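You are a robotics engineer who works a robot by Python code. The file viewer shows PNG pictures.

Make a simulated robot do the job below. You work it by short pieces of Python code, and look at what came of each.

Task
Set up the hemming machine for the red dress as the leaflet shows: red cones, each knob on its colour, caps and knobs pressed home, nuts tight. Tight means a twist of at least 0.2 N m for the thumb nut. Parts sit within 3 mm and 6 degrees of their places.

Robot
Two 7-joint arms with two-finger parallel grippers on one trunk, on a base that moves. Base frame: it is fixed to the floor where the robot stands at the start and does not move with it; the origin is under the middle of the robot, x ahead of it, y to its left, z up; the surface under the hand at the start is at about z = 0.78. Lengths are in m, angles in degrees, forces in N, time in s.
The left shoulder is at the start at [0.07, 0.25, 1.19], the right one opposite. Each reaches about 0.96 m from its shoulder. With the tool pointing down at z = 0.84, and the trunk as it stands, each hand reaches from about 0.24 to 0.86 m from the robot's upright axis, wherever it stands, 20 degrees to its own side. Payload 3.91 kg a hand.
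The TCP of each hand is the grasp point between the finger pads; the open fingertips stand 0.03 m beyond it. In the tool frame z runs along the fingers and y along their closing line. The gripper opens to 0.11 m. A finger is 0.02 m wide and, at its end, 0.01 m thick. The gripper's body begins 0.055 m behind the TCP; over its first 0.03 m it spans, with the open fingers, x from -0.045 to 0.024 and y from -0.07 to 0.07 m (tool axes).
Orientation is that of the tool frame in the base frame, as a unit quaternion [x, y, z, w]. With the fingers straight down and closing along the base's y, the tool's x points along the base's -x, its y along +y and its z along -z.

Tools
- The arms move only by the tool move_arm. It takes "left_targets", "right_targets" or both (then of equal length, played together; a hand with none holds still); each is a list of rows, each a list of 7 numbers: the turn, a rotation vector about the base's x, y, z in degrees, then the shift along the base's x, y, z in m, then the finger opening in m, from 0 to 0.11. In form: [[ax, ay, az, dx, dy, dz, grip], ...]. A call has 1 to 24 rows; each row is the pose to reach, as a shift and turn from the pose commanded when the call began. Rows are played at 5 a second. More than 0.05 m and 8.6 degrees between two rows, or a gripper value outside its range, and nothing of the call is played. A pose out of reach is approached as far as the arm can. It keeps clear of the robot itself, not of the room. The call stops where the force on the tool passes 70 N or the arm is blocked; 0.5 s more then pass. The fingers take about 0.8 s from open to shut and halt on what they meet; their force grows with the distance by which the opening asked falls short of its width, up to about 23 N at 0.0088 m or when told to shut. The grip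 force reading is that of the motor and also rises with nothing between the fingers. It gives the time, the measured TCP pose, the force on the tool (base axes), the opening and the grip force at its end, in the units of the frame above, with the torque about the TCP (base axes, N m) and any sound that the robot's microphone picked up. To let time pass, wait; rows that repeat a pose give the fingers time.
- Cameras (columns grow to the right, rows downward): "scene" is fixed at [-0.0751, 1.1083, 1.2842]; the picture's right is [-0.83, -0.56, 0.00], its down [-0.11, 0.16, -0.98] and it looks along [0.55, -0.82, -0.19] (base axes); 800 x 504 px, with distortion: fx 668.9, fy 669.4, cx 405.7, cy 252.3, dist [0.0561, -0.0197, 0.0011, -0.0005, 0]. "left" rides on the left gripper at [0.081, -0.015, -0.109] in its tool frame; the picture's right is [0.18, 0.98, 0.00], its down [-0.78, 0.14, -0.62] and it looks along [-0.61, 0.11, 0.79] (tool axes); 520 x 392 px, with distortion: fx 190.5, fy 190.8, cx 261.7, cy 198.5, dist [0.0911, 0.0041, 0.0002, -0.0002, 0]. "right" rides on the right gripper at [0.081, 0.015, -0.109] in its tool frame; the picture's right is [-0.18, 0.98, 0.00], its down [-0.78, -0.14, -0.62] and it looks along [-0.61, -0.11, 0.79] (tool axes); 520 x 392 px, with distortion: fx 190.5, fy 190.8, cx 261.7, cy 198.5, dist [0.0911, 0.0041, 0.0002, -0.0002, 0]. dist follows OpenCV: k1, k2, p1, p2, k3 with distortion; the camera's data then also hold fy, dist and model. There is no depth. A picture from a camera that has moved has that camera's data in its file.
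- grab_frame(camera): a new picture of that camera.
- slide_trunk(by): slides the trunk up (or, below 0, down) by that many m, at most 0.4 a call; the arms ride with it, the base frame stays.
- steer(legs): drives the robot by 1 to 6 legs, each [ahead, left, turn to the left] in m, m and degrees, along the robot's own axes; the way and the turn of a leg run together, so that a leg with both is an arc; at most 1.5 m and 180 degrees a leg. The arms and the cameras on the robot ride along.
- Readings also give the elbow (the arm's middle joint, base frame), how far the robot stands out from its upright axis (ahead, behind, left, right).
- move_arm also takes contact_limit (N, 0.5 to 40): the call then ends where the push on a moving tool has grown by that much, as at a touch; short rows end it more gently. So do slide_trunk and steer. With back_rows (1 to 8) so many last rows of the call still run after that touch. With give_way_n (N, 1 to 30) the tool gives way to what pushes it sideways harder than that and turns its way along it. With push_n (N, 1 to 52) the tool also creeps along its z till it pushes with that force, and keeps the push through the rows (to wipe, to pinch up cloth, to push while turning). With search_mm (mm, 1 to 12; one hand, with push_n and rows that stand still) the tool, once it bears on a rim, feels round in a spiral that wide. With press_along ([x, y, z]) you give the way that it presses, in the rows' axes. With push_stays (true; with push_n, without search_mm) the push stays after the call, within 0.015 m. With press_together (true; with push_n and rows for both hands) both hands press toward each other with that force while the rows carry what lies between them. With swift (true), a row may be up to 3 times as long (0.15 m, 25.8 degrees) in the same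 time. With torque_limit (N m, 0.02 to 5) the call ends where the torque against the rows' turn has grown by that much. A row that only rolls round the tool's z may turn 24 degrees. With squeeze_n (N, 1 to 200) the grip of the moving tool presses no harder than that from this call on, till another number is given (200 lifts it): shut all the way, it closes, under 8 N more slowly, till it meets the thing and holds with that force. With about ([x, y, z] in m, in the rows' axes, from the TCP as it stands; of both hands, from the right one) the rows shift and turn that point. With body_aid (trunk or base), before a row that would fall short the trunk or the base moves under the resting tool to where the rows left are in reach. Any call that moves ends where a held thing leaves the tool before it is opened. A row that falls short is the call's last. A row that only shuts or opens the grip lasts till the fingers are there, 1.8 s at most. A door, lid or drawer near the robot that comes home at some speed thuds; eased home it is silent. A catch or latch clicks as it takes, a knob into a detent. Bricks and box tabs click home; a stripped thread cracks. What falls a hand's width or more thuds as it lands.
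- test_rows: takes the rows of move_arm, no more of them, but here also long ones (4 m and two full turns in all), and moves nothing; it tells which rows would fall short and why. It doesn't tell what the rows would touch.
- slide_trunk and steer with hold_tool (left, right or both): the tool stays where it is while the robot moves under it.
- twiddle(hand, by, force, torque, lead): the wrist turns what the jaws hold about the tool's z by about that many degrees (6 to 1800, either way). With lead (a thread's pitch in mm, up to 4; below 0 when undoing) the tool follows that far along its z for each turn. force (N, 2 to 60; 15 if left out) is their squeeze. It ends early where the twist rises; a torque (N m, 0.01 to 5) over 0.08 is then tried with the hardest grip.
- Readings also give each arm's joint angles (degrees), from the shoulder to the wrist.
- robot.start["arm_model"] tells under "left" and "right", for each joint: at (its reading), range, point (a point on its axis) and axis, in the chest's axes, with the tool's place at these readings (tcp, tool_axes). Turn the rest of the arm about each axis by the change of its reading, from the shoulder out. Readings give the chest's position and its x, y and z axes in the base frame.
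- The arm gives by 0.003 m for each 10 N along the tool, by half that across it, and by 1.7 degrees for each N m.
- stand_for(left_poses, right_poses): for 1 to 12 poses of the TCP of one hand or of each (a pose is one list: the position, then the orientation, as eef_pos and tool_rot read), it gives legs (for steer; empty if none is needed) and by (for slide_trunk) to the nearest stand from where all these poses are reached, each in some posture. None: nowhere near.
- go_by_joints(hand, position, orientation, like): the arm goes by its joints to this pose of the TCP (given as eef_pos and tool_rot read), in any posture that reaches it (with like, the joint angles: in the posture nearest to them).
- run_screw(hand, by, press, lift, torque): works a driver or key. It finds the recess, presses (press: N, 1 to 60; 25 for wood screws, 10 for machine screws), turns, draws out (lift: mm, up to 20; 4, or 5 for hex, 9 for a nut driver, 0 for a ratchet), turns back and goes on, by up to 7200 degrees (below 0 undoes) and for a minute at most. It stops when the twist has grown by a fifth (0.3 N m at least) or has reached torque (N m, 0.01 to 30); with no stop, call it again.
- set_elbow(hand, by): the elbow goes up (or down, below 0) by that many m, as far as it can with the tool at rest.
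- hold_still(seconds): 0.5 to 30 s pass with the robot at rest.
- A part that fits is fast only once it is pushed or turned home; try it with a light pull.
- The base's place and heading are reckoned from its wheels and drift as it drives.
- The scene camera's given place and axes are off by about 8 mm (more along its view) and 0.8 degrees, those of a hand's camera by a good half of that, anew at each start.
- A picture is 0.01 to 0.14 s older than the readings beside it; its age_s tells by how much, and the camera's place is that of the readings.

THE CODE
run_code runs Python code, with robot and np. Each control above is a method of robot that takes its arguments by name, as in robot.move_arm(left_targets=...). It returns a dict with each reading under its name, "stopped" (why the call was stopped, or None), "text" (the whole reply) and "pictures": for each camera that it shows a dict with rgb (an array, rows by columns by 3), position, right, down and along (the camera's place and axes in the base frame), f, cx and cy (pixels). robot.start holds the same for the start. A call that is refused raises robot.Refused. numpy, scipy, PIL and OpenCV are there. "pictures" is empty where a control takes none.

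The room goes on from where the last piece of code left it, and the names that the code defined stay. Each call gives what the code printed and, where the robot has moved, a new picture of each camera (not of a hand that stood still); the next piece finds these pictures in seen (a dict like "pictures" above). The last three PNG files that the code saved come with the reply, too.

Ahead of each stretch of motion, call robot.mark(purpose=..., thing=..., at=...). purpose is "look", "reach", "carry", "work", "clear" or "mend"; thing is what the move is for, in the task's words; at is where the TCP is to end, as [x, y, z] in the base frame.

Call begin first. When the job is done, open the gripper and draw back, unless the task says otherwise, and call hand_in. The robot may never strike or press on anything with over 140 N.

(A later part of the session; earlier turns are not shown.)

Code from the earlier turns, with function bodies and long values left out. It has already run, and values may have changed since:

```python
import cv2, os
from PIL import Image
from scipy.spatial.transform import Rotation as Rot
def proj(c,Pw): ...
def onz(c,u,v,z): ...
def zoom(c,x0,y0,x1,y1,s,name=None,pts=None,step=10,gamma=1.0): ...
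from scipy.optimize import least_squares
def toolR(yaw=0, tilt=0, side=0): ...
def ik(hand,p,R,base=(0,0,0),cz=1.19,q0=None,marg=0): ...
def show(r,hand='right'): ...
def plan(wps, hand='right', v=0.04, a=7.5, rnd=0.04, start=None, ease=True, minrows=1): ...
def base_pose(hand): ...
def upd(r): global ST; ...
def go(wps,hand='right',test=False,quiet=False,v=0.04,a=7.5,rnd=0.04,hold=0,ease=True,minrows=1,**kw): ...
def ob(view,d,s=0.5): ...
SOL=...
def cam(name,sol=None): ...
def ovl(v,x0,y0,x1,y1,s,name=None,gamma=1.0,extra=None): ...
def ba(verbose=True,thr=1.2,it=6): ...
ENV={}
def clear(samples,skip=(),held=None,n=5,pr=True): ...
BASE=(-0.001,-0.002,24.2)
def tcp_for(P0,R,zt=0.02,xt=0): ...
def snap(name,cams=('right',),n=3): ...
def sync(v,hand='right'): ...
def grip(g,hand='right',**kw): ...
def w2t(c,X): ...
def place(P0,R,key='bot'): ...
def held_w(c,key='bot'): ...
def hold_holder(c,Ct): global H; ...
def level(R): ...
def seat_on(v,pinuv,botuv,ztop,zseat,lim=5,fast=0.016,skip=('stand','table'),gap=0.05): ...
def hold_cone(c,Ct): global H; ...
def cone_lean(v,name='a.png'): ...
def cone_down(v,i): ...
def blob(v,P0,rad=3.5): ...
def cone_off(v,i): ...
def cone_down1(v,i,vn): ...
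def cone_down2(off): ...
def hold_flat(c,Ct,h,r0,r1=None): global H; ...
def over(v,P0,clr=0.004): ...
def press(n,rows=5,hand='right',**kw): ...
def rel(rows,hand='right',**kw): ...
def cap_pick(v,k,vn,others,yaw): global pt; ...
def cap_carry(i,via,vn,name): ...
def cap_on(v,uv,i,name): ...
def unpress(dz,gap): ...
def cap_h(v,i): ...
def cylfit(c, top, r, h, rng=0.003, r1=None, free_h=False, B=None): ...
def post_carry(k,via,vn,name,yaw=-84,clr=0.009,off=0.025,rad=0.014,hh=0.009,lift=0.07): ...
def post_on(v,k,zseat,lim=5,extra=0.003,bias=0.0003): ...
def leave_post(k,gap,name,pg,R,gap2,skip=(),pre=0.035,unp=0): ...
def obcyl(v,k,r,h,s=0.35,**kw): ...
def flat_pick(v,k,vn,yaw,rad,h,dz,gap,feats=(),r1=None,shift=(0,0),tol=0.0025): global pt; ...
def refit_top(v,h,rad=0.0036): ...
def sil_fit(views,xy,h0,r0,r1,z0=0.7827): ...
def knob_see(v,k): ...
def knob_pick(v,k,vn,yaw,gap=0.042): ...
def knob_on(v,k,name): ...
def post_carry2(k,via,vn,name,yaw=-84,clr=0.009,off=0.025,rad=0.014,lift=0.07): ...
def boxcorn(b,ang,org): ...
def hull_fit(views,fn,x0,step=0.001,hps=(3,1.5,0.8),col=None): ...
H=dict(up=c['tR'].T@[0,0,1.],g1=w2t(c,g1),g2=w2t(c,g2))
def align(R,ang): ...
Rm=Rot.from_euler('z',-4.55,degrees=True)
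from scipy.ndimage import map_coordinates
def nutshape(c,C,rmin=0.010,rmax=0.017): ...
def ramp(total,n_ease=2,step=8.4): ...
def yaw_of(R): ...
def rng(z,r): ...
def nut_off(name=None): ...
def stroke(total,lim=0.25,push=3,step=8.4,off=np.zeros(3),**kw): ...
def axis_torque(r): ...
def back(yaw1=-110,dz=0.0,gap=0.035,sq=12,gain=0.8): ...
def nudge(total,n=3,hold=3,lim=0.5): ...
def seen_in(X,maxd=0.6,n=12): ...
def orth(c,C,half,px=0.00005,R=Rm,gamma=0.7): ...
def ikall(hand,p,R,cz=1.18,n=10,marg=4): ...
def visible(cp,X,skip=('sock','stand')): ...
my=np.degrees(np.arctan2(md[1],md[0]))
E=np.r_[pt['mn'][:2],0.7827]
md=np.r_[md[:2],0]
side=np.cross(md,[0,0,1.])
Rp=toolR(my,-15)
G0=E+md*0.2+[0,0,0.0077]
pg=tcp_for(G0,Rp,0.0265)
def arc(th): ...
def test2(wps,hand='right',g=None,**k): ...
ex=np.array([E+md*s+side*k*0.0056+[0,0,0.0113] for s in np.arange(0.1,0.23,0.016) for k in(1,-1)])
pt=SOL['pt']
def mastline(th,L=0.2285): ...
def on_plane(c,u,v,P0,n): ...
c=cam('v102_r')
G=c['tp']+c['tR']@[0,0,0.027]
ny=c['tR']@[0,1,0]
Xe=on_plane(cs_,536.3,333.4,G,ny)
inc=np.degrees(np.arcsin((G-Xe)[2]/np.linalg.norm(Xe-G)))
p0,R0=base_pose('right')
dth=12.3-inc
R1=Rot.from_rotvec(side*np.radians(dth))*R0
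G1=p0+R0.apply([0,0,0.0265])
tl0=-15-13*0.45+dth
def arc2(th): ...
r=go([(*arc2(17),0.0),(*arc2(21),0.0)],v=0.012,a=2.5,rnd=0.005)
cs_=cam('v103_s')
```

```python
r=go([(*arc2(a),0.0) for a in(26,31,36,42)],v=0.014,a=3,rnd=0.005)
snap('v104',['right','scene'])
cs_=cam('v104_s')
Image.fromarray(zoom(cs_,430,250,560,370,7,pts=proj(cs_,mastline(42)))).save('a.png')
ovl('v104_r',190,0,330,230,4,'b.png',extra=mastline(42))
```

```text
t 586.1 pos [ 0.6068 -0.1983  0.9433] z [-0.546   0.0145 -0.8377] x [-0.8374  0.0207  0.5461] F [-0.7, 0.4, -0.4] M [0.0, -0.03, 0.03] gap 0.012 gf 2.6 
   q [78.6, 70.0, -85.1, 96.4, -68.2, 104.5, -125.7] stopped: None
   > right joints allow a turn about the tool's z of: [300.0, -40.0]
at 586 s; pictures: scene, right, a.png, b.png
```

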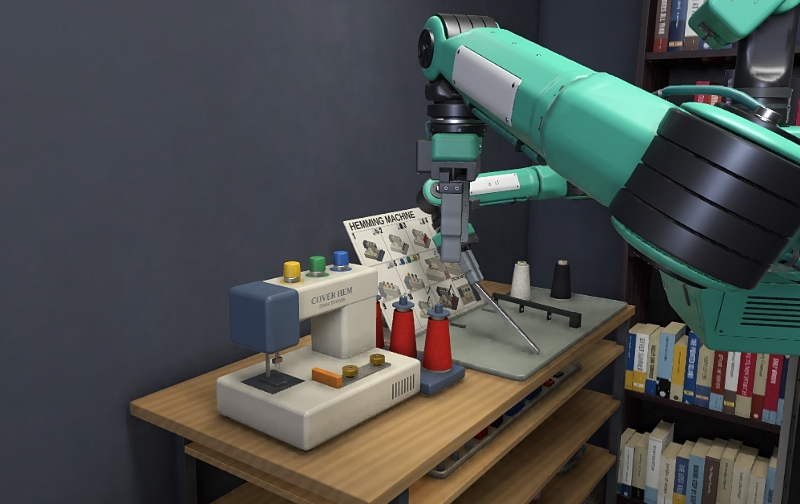

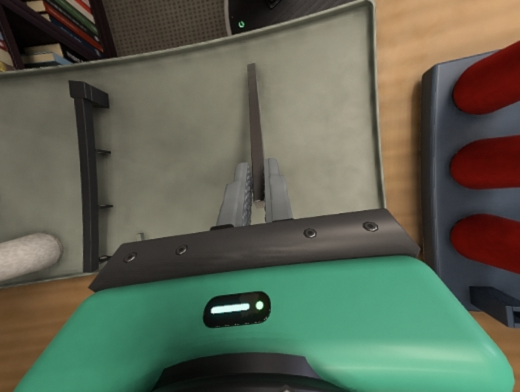

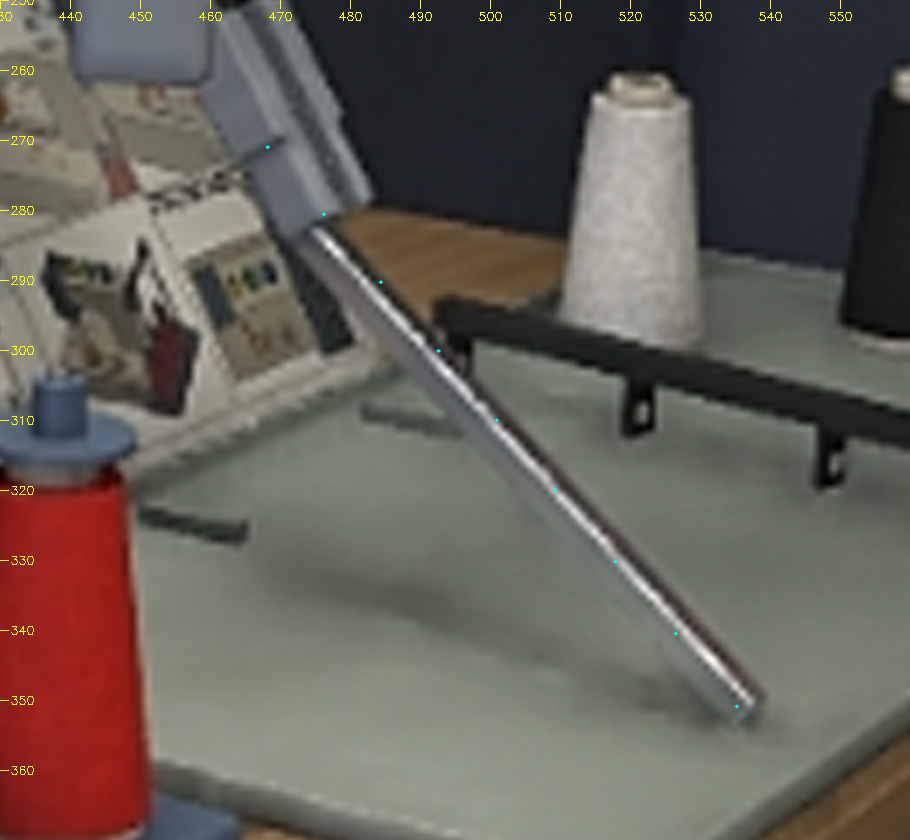

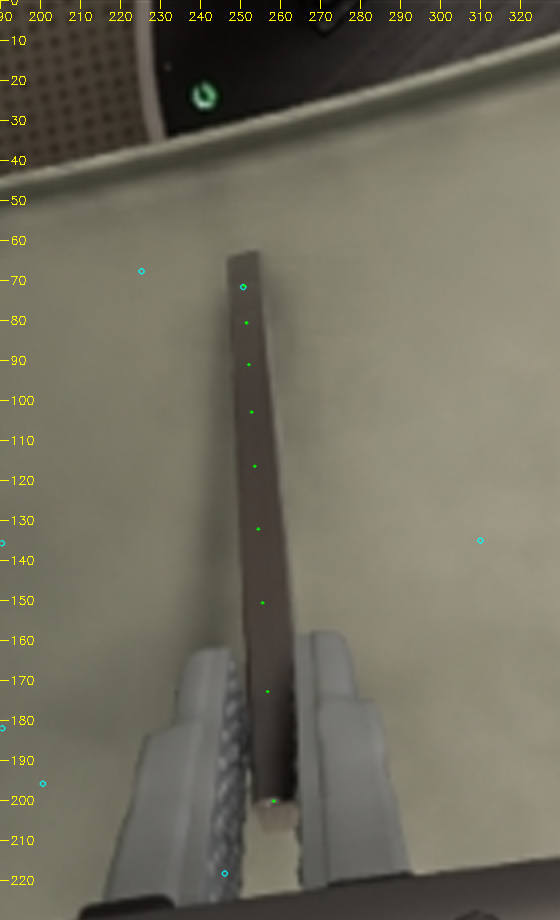

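```python
r=grip(0.0,squeeze_n=200)
if r['right_grip_force']<20: r=upd(robot.move_arm(right_targets=[[0,0,0,0,0,0,0]]*2)); show(r,'right')
snap('v105',['right','scene'])
c=cam('v105_r')
a=zoom(c,236,50,266,80,18,gamma=0.7); b=zoom(c,244,184,274,214,18,gamma=0.6)
Image.fromarray(np.hstack([a,b])).save('a.png')
Image.fromarray(zoom(cam('v105_s'),520,335,550,365,18,gamma=0.8)).save('b.png')
```

```text
t 586.7 pos [ 0.6068 -0.1983  0.9434] z [-0.546   0.0145 -0.8377] x [-0.8374  0.0207  0.5461] F [0.0, 0.5, -0.2] M [0.04, -0.03, -0.04] gap 0.0108 gf 23.0 
   q [78.6, 70.0, -85.1, 96.4, -68.2, 104.6, -125.7] stopped: None
   > right joints allow a turn about the tool's z of: [300.0, -40.0]
at 587 s; pictures: scene, a.png, b.png
```

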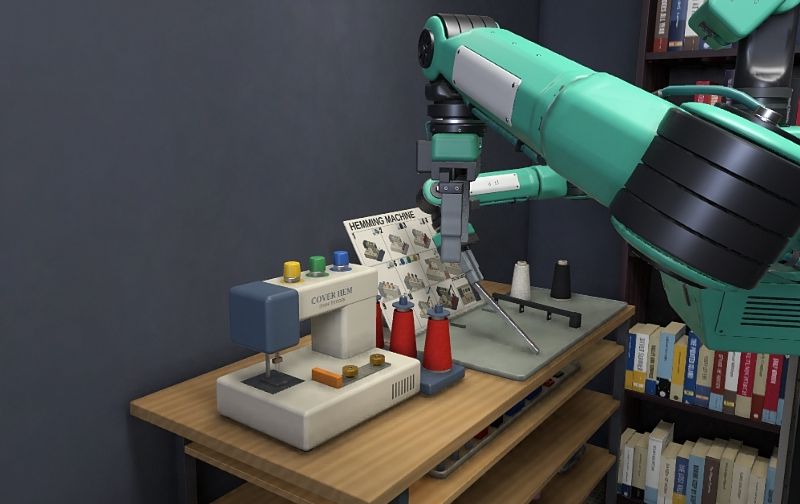

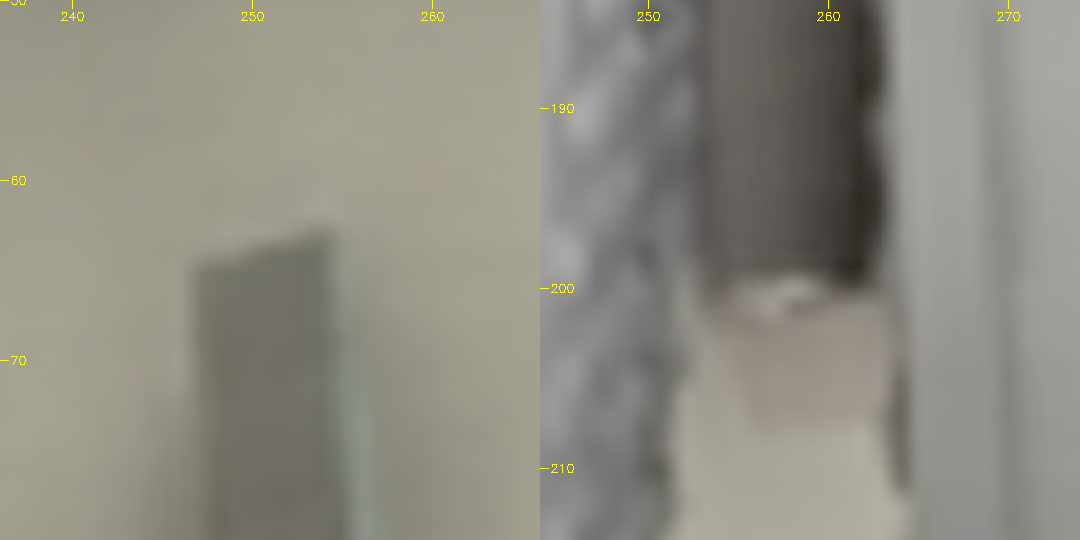

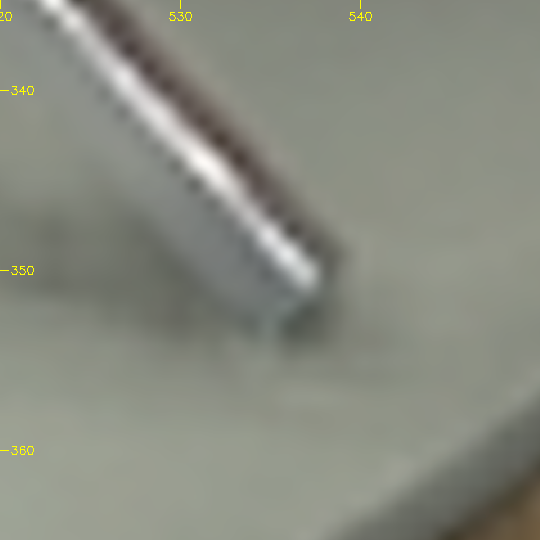

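```python
MW=0.012; MLn=0.229
def mframe(x):
    # x: bottom centre (tool), pitch, side ; returns bottom, up, face(normal toward camera side), y
    Rr=Rot.from_euler('yx',[x[3],x[4]],degrees=True); return x[:3],Rr.apply([0,0,-1.]),Rr.apply([1.,0,0]),Rr.apply([0,1.,0])
def mcorn(x,s,f,y): b,u,fx,fy=mframe(x); return b+u*s+fx*f*MW/2+fy*y*MW/2
def mfit(c,obs,extra=None,x0=None):
    def res(x):
        out=[]
        for (s,f,y),uv,sg in obs: out+=list((proj(c,c['tp']+c['tR']@mcorn(x,s,f,y))[0]-uv)/sg)
        out.append((mcorn(x,MLn-0.012,0,0)[1]-0.0002)/0.0004)
        if extra: out+=list(extra(x))
        return out
    s=least_squares(res,x0 if x0 is not None else [0.055,0,0.22,15,0],x_scale=[.001,.001,.001,1,1]); print(np.round(s.x,4),np.round(s.fun,1)); 
    print('sd',np.round(np.sqrt(np.diag(np.linalg.inv(s.jac.T@s.jac))),4)); return s.x
c=cam('v105_r'); cs_=cam('v105_s'); Wd=lambda X:c['tp']+c['tR']@X
ob_=[((0,1,-1),(246.7,65.0),0.4),((0,1,1),(254.4,62.5),0.4),((MLn,1,-1),(253.2,201.2),0.8),((MLn,1,1),(263,199.8),0.8),((MLn,-1,-1),(255.8,207.9),0.7)]
xm=mfit(c,ob_)
print(Wd(mcorn(xm,0,-1,0)),proj(cs_,Wd(mcorn(xm,0,1,1))))
xm=mfit(c,ob_,lambda x:[(Wd(mcorn(x,0,-1,0))[2]-0.7829)/0.001,*((proj(cs_,Wd(mcorn(x,0,1,1)))[0]-(537.4,350.4))/0.7)])
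print('top',mcorn(xm,MLn,0,0))
```

```text
[ 0.0535 -0.0003  0.2255 18.4186 -0.0889] [-0.7 -0.7  0.9  0.6 -1.2 -0.2  5.1 -1.2 -0.9  0.9 -2. ]
sd [0.0003 0.0004 0.0022 0.582  0.138 ]
[ 0.4429 -0.1937  0.7794] [[537.6287 351.8722]]
[ 0.0537 -0.0002  0.2225 17.6788 -0.0188] [-0.9 -0.9  0.9  0.4 -1.9 -0.2  5.1 -1.3 -1.5  1.5 -1.2 -0.8 -0.5  0.3]
sd [0.0003 0.0004 0.0008 0.2888 0.1286]
top [-0.0158 -0.0003  0.0043]
at 587 s; pictures: none, as the robot has not moved
```

```python
ob_=[((0,1,-1),(246.7,65.0),0.4),((0,1,1),(254.4,62.5),0.4),((MLn,1,-1),(253.2,201.2),0.8),((MLn,-1,-1),(255.8,207.9),0.7)]
xm=mfit(c,ob_,lambda x:[(Wd(mcorn(x,0,-1,0))[2]-0.7829)/0.001,*((proj(cs_,Wd(mcorn(x,0,1,1)))[0]-(537.4,350.4))/0.7)])
print('top',mcorn(xm,MLn,0,0))
def medges(x,n=12): return np.array([mcorn(x,s,f,y) for s in np.linspace(0,MLn,n) for f in(1,-1) for y in(1,-1)])
ew=medges(xm)@c['tR'].T+c['tp']
a=zoom(c,225,50,285,220,6,gamma=0.7,pts=proj(c,ew)); b=zoom(cs_,450,245,552,365,8.5,pts=proj(cs_,ew))
Image.fromarray(np.hstack([a,b])).save('a.png')
def set_mast(x):
    global H
    b,u,fx,fy=mframe(x); H=dict(bot=b.copy(),up=u,fx=fx,fy=fy,top=b+u*MLn,pts=medges(x,40))
set_mast(xm); ENV.pop('mast',None)
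def malign(R,ang):
    R=level(level(R)); d=R.apply(H['fy']); return Rot.from_euler('z',ang+90-np.degrees(np.arctan2(d[1],d[0])),degrees=True)*R
S=pt['sock']
for yaw in(-4.55,-94.55):
    Rf=malign(toolR(yaw,17),yaw); pf=place(S+[0,0,0.005],Rf); ps=place(np.r_[S[:2],0.8065],Rf)
    q,e=ik('right',pf,Rf,BASE,cz=1.18,q0=[85,45,-90,90,-110,85,-100-yaw])
    cp=pf+Rf.apply([0.081,0.015,-0.109])
    print(yaw,np.round(pf,3),np.round(q),e,clear([(ps,Rf,0.03)],pr=False,n=3),visible(cp,S))
```

```text
[ 0.0537 -0.0003  0.2224 17.5895  0.2078] [-1.  -0.8  0.8  0.5 -0.8 -0.6 -0.2  1.1  0.7 -0.8 -0.5  0.3]
sd [0.0003 0.0004 0.0008 0.3136 0.1341]
top [-0.0155  0.0005  0.0041]
-4.55 [0.77  0.037 1.076] [  94.   40.  -86.   84. -104.   92. -109.] 8.356134539272761e-05 [(59.6, 'wheel', 'fing', 0), (60.3, 'arm', 'fing', 0), (79.8, 'col', 'fing', 0)] (20.5, 'CAP3')
-94.55 [0.787 0.052 1.076] [ 95.  24. -88.  56. -97. 111. -32.] 0.0003173380692842018 [(56.7, 'wheel', 'fing', 0), (60.2, 'arm', 'fing', 0), (80.1, 'col', 'fing', 0)] (50.8, 'C3')
at 587 s; pictures: a.png
```

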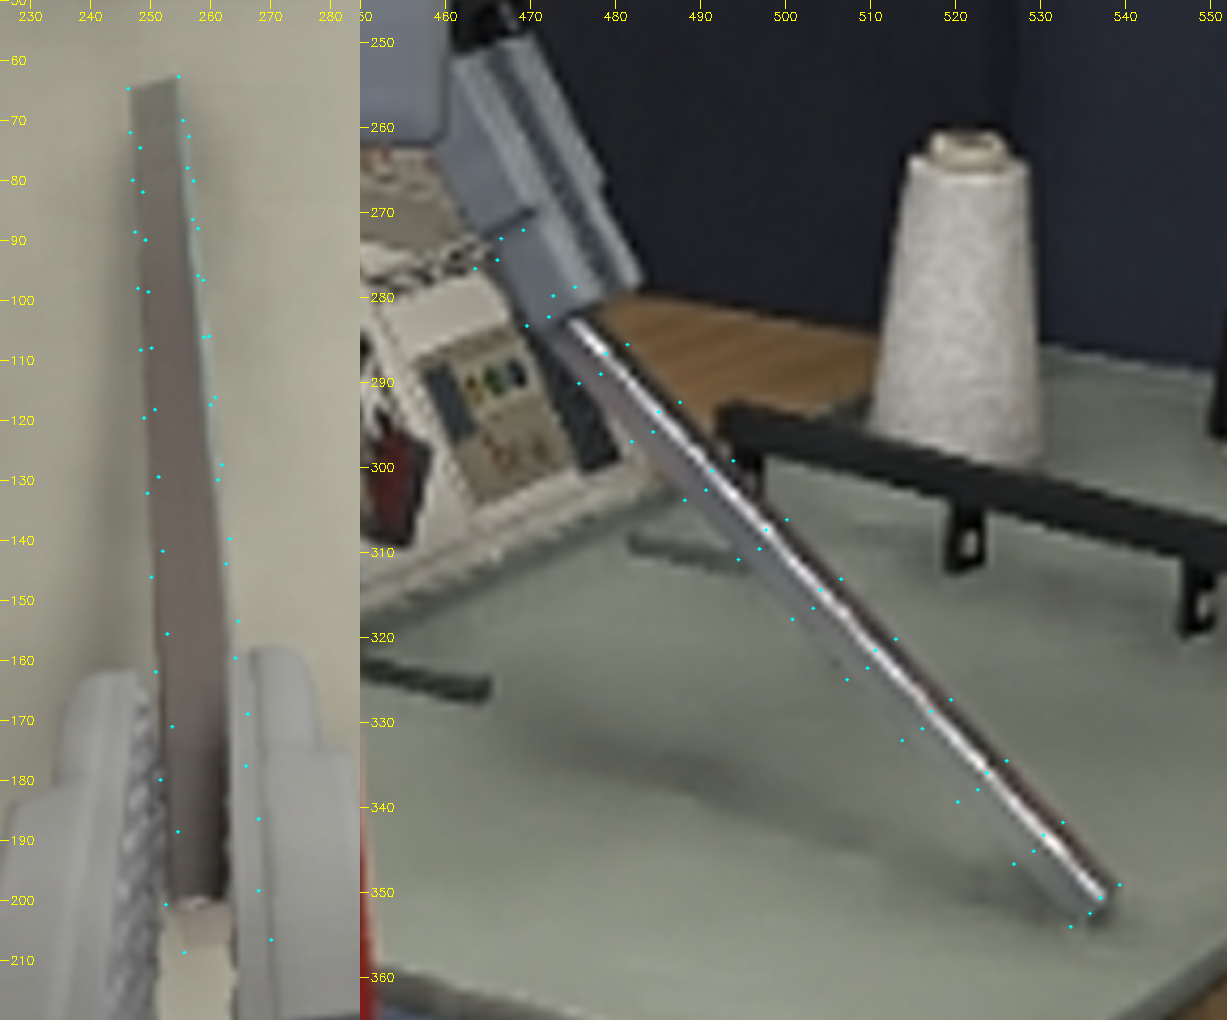

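```python
Rf=malign(toolR(-4.55,17),-4.55)
p0,R0=base_pose('right')
def tiltR(R,deg): return Rot.from_rotvec(side*np.radians(deg))*R
Ra=tiltR(R0,14); Rb=tiltR(R0,36)
hov=S+Rm.apply([0,-0.018,0.010])
W=[(place([0.485,-0.192,0.815],Ra),Ra,0.0,0.03),(place([0.60,-0.13,0.865],Rb),Rb),(place([0.70,-0.04,0.885],Rf),Rf),(place([0.772,-0.015,0.875],Rf),Rf,0.0,0.025),(place(hov,Rf),Rf,0.0,0.012)]
sm=plan(W,'right',start=(p0,R0,0.0),a=5,v=0.03); cl=clear(sm,(('held','table'),),H['pts'],n=6)
print([np.round(p+R.apply(H['bot']),3).tolist() for p,R,g in sm])
t=test2(W+[(place(np.r_[S[:2],0.8065],Rf),Rf)])
```

```text
clear [(13.1, 'sock', 'held', 18), (35.9, 'leaf', 'held', 13), (41.7, 'rim', 'held', 0), (44.0, 'CAP3', 'held', 12), (44.9, 'C3', 'held', 12), (47.5, 'stand', 'held', 18)]
[[0.447, -0.195, 0.791], [0.462, -0.193, 0.8], [0.479, -0.191, 0.81], [0.5, -0.183, 0.819], [0.524, -0.17, 0.829], [0.549, -0.157, 0.84], [0.575, -0.142, 0.851], [0.602, -0.126, 0.86], [0.629, -0.103, 0.869], [0.657, -0.078, 0.875], [0.687, -0.055, 0.88], [0.713, -0.038, 0.882], [0.733, -0.028, 0.88], [0.756, -0.021, 0.877], [0.771, -0.011, 0.872], [0.776, -0.003, 0.867], [0.78, 0.006, 0.861], [0.784, 0.015, 0.855], [0.785, 0.018, 0.853]]
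17 rows; every row is in reach
at 587 s; pictures: scene
```

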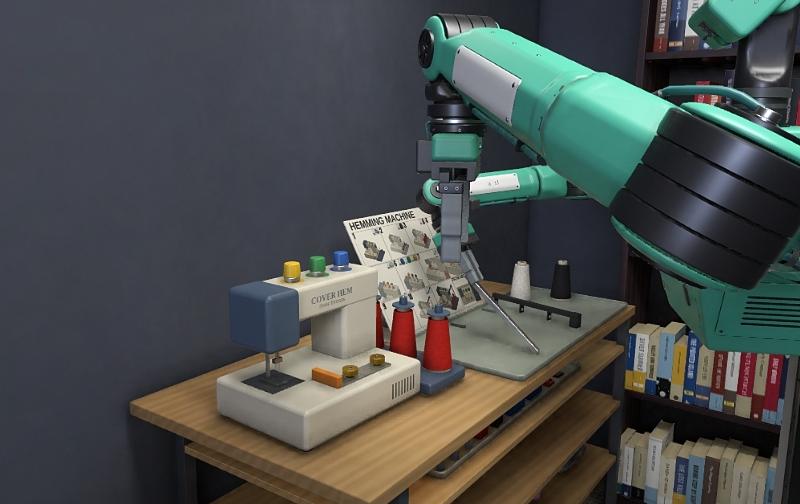

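```python
robot.mark(purpose='carry',thing='mast',at=[float(x) for x in place(np.r_[S[:2],0.8065],Rf)])
r=go(W,a=5,v=0.03)
snap('v106',['right','scene'])
c=cam('v106_r'); ew=medges(xm)@c['tR'].T+c['tp']
sq=np.array([S+Rm.apply([a*k,b*k,0]) for a in(1,-1) for b in(1,-1) for k in(0.0063,0.0112)])
ovl('v106_r',225,45,295,105,15,'a.png',extra=np.vstack([ew,sq]),gamma=0.8)
ovl('v106_r',120,0,400,230,4,'b.png')
```

```text
t 591.0 pos [0.7688 0.021  1.0814] z [ 0.3037 -0.0222 -0.9525] x [-0.9493  0.0775 -0.3045] F [-0.6, -0.2, 0.2] M [0.01, -0.01, -0.01] gap 0.0108 gf 23.3 
   q [94.6, 42.6, -82.9, 85.7, -104.3, 94.4, -109.8] stopped: None
   > right joints allow a turn about the tool's z of: [290.0, -60.0]
at 591 s; pictures: scene, right, a.png, b.png
```

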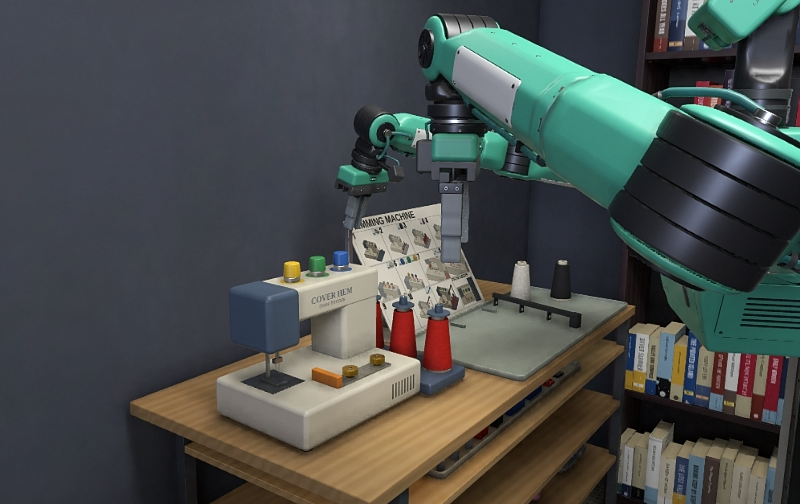

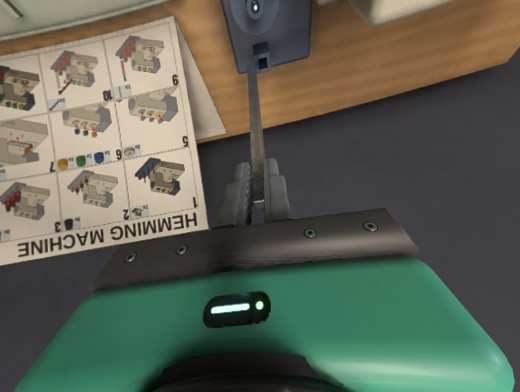

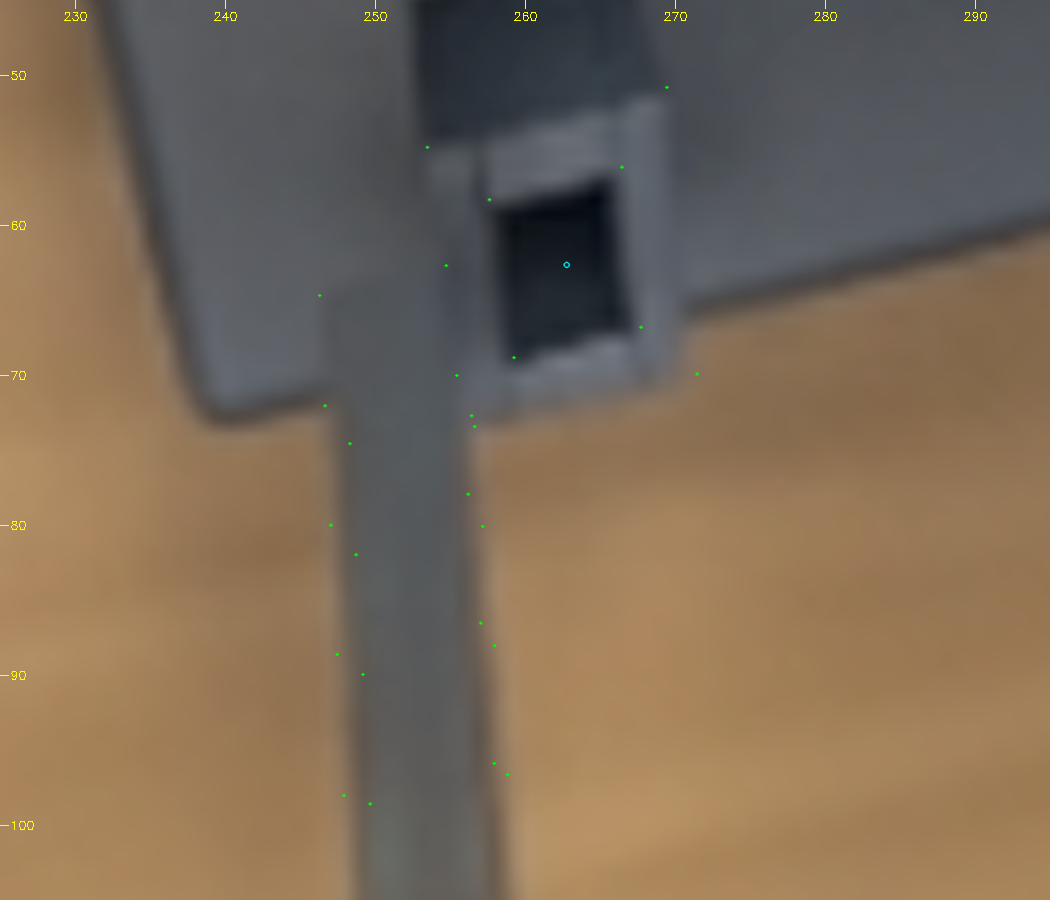

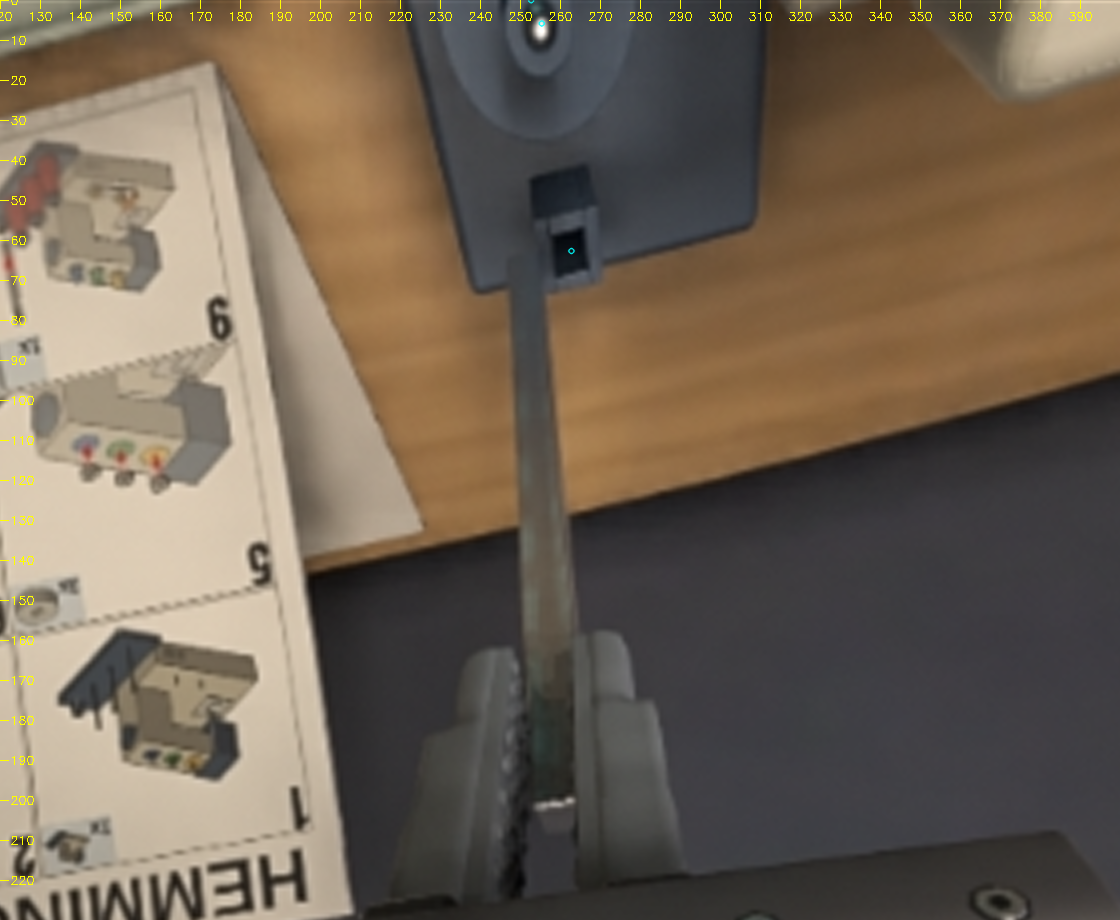

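```python
ob('v106_r',{'sock':(262.5,62.95,0.25),'p3t':(255.0,6.8,1.0)}); ba(False); pt=SOL['pt']; S=pt['sock']
c=cam('v106_r'); print(S,proj(c,S),held_w(c),c['tR']@H['up'])
sync('v106_r'); p0,R=base_pose('right'); R=malign(R,-4.55); tgt=place(S+[0,0,0.005],R); print('shift',(tgt-p0)*1000,(R*base_pose('right')[1].inv()).as_rotvec(degrees=True))
r=go([(tgt+[0,-0.003,0.002],R,0.0,0.008),(tgt,R,0.0,0.003)],rnd=0.003)
snap('v107',['right'])
c=cam('v107_r'); ew=medges(xm)@c['tR'].T+c['tp']
sq=np.array([S+Rm.apply([a*k,b*k,0]) for a in(1,-1) for b in(1,-1) for k in(0.0063,0.0112)])
a=zoom(c,235,48,267,84,18,gamma=0.6); b=zoom(c,235,48,267,84,18,gamma=0.6,pts=proj(c,np.vstack([ew,sq])))
Image.fromarray(np.hstack([a,b])).save('a.png'); print(held_w(c)-S)
```

```text
v68_r rms 0.65 [('s1b', [1.2, -0.4]), ('s2b', [1.0, -0.6])]
[0.7865 0.0364 0.8431] [[262.5334  62.959 ]] [0.7849 0.0199 0.8532] [-0.0009  0.0005  1.    ]
shift [ 1.8743 16.4044 -5.096 ] [0.0304 0.0511 0.0634]
t 592.3 pos [0.7697 0.0376 1.0784] z [ 0.3037 -0.0222 -0.9525] x [-0.9493  0.0775 -0.3045] F [0.9, 1.0, -0.4] M [0.03, 0.0, 0.02] gap 0.0108 gf 22.8 
   q [94.3, 40.4, -83.1, 83.9, -104.7, 94.0, -109.3] stopped: None
   > right joints allow a turn about the tool's z of: [290.0, -60.0]
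[ 0.     -0.0001  0.0067]
at 592 s; pictures: scene, right, a.png
```

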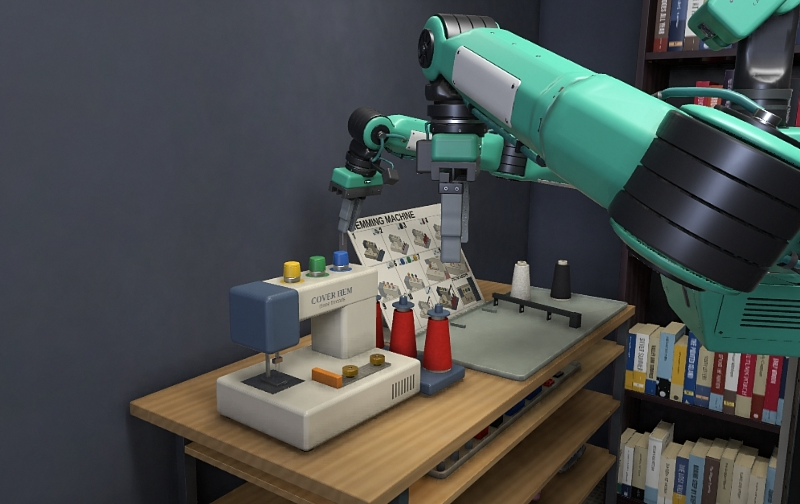

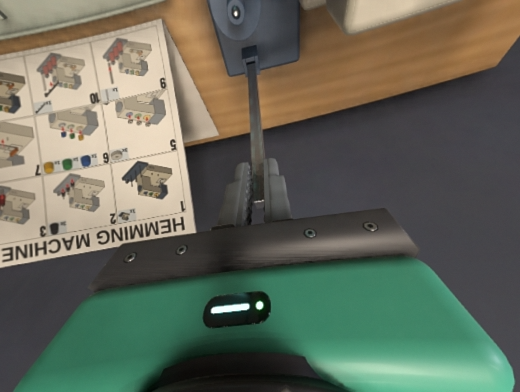

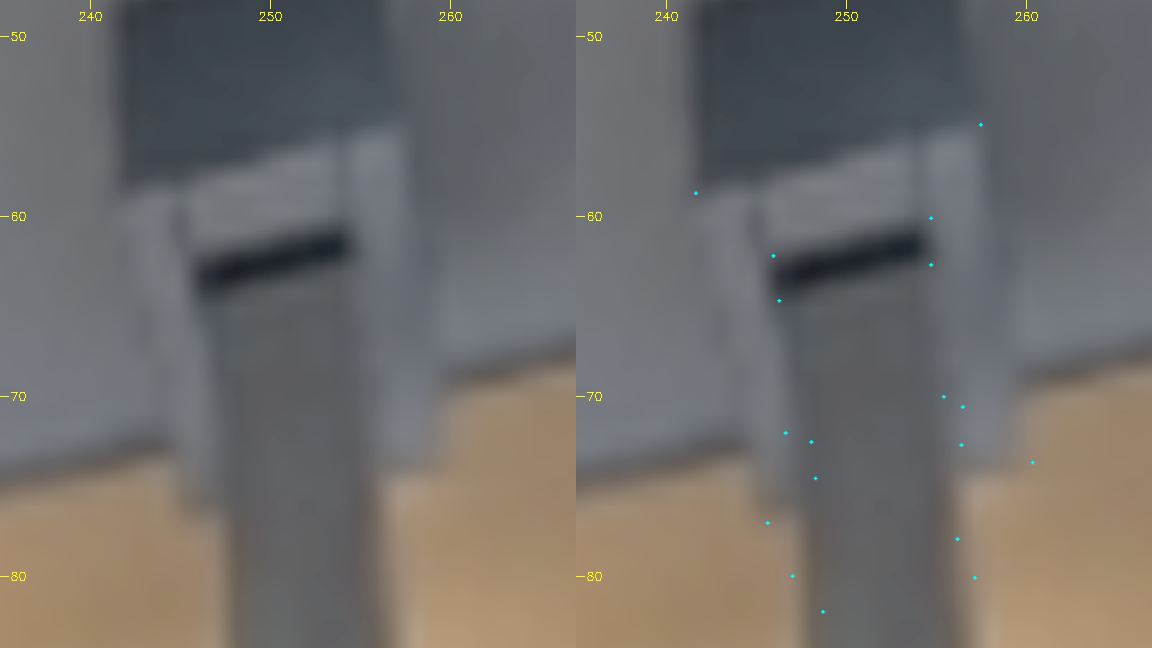

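```python
p0,R=base_pose('right')
p1=p0+Rm.apply([0.0002,-0.0001,-0.003])
r=go([(p1,R,0.0,0.002),(p1+[0,0,-0.008],R,0.0,0.002),(p1+[0,0,-0.044],R,0.0,0.0045)],rnd=0.001,contact_limit=3.5)
snap('v108',['right','scene'])
c=cam('v108_r'); ew=medges(xm)@c['tR'].T+c['tp']
u,v=proj(c,S)[0]; u=int(u); v=int(v)
a=zoom(c,u-16,v-18,u+16,v+18,18,gamma=0.6); b=zoom(c,u-16,v-18,u+16,v+18,18,gamma=0.6,pts=proj(c,np.vstack([ew,sq])))
Image.fromarray(np.hstack([a,b])).save('a.png'); print(held_w(c)-S)
```

```text
t 594.0 pos [0.7712 0.0387 1.073 ] z [ 0.3018 -0.0241 -0.9531] x [-0.9499  0.0772 -0.3027] F [-0.1, 0.1, -0.6] M [0.02, 0.02, 0.01] gap 0.0108 gf 23.6 
   q [93.9, 40.4, -83.2, 84.0, -104.9, 93.7, -109.2] stopped: stopped in row 6 (right hand): the force on the tool changed by as much as was asked; the commanded pose now lies on the row's line, as far along as the tool got
   > right joints allow a turn about the tool's z of: [290.0, -60.0]
   > stopped in row 6 (right hand): the force on the tool changed by as much as was asked; the commanded pose now lies on the row's line, as far along as the tool got
[0.0009 0.001  0.0018]
at 594 s; pictures: scene, right, a.png
```

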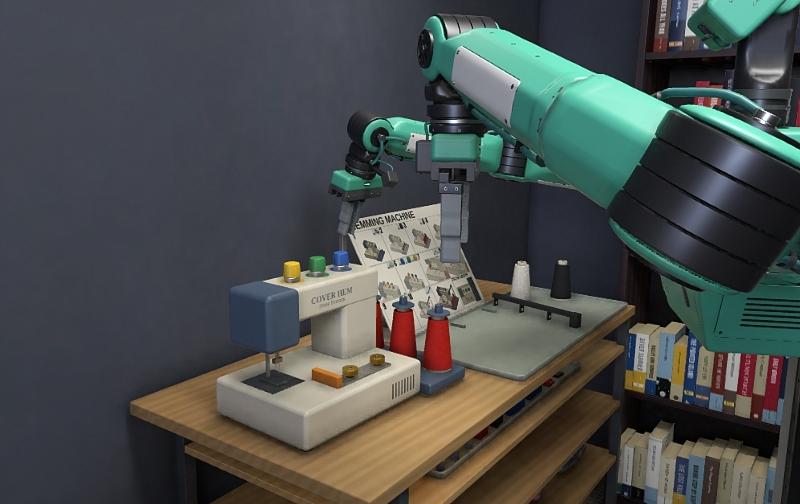

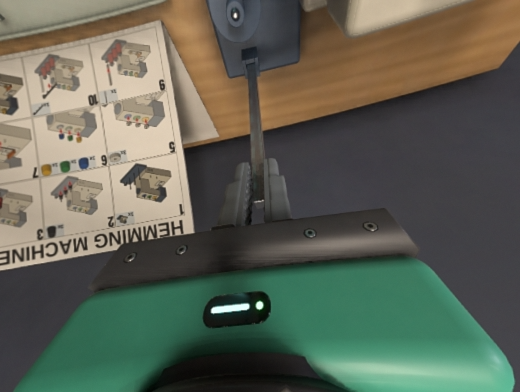

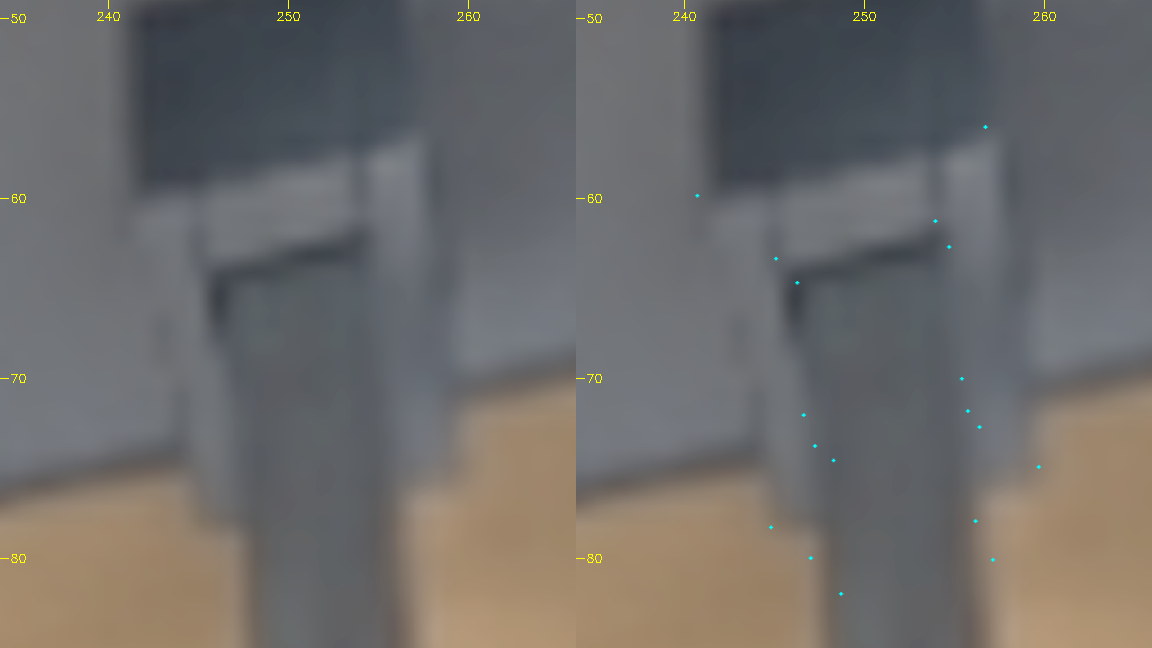

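```python
import matplotlib; matplotlib.use('Agg'); import matplotlib.pyplot as plt
def prof(c,axis,rng,band):
    g=c['rgb'].astype(float).mean(2); t=np.arange(*rng,0.0001); out=[]
    for b in np.linspace(*band,9):
        X=S+Rm.apply(np.c_[t,b+0*t,0*t] if axis==0 else np.c_[b+0*t,t,0*t]); uv=proj(c,X); out.append(map_coordinates(g,[uv[:,1],uv[:,0]],order=3))
    return t*1000,np.mean(out,0)
fig,ax=plt.subplots(2,1,figsize=(10,9))
for v in('v106_r','v107_r','v108_r'):
    c=cam(v); ax[0].plot(*prof(c,0,(-0.015,0.01),(-0.004,0.004)),label=v); ax[1].plot(*prof(c,1,(-0.014,0.014),(-0.0045,-0.002)),label=v)
for a in ax: a.grid(); a.legend(); a.set_xticks(np.arange(-14,14,1))
fig.savefig('a.png')
```

```text
Traceback (most recent call last):
  File "code155", line 2, in <module>
    import matplotlib; matplotlib.use('Agg'); import matplotlib.pyplot as plt
    ^^^^^^^^^^^^^^^^^
ModuleNotFoundError: No module named 'matplotlib'
at 594 s; pictures: none, as the robot has not moved
```

```python
def prof(c,axis,rng,band,S0=None):
    S0=S if S0 is None else S0
    g=c['rgb'].astype(float).mean(2); t=np.arange(*rng,0.0001); out=[]
    for b in np.linspace(*band,9):
        X=S0+Rm.apply(np.c_[t,b+0*t,0*t] if axis==0 else np.c_[b+0*t,t,0*t]); uv=proj(c,X); out.append(map_coordinates(g,[uv[:,1],uv[:,0]],order=3))
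    return t*1000,np.mean(out,0)
def plot(curves,x0=-15,x1=15,ymax=100):
    im=np.full((400,1080,3),255,np.uint8); sx=1080/(x1-x0)
    for k in range(x0,x1): cv2.line(im,(int((k-x0)*sx),0),(int((k-x0)*sx),400),(220,220,220),1); cv2.putText(im,str(k),(int((k-x0)*sx)-6,395),0,0.35,(0,0,0),1)
    for k in range(0,ymax,10): cv2.line(im,(0,int(400-k*400/ymax)),(1080,int(400-k*400/ymax)),(220,220,220),1)
    for (t,y),col in zip(curves,[(255,0,0),(0,150,0),(0,0,255),(200,0,200)]): cv2.polylines(im,[np.c_[(t-x0)*sx,400-y*400/ymax].astype(np.int32)],False,col,1,cv2.LINE_AA)
    return im
vs=('v106_r','v107_r','v108_r')
a=plot([prof(cam(v),0,(-0.015,0.015),(-0.004,0.004)) for v in vs]); b=plot([prof(cam(v),1,(-0.015,0.015),(-0.004,-0.0015)) for v in vs])
Image.fromarray(np.vstack([a,b])).save('a.png')
```

```text
at 594 s; pictures: a.png
```

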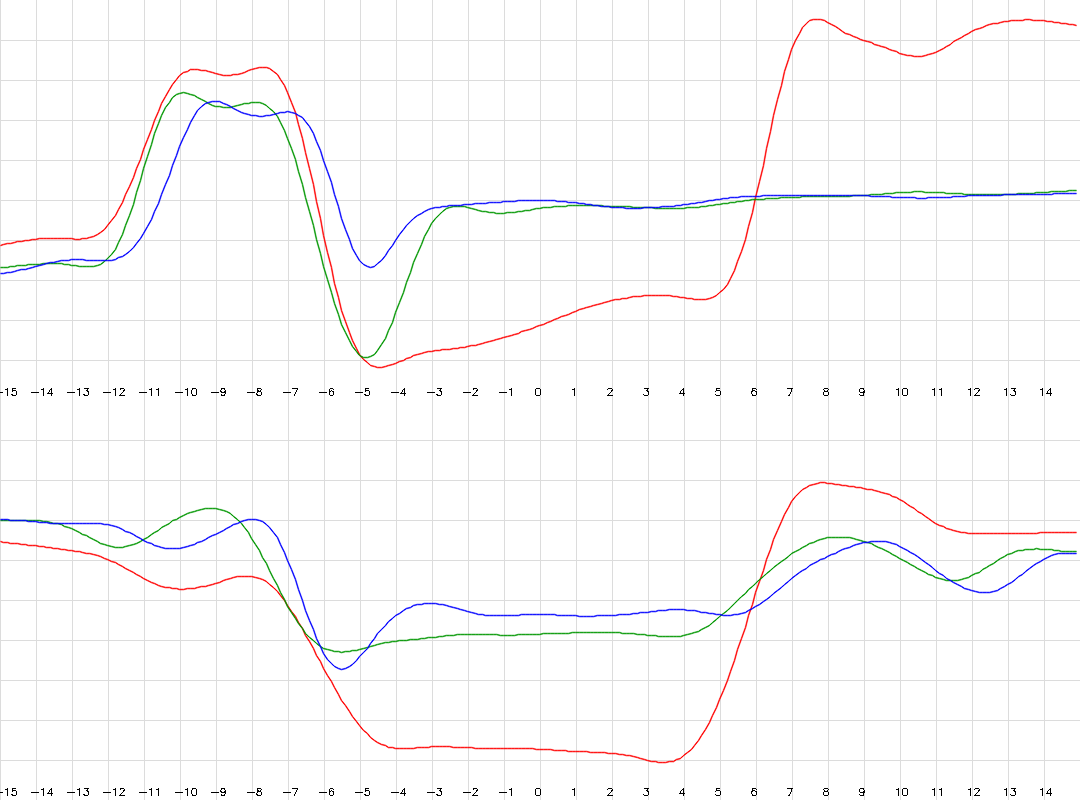

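```python
d=Rm.apply([-0.0005,-0.0008,0.0005])
r=rel([[0,0,0,*map(float,d),0.0]]*2)
snap('v109',['right'])
c=cam('v109_r'); print(held_w(c)-S)
vs=('v107_r','v108_r','v109_r')
a=plot([prof(cam(v),0,(-0.015,0.015),(-0.004,0.004)) for v in vs]); b=plot([prof(cam(v),1,(-0.015,0.015),(-0.003,0.0)) for v in vs])
Image.fromarray(np.vstack([a,b])).save('a.png')
Image.fromarray(np.hstack([zoom(cam(v),234,49,266,85,18,gamma=0.6) for v in vs[1:]])).save('b.png')
```

```text
t 594.5 pos [0.7711 0.0362 1.0721] z [ 0.3037 -0.0222 -0.9525] x [-0.9493  0.0775 -0.3045] F [0.0, -0.2, -0.1] M [0.04, -0.01, 0.01] gap 0.0108 gf 23.3 
   q [93.9, 40.6, -83.2, 84.2, -104.9, 93.7, -109.2] stopped: None
   > right joints allow a turn about the tool's z of: [290.0, -60.0]
[ 0.0009 -0.0013  0.0011]
at 594 s; pictures: scene, a.png, b.png
```

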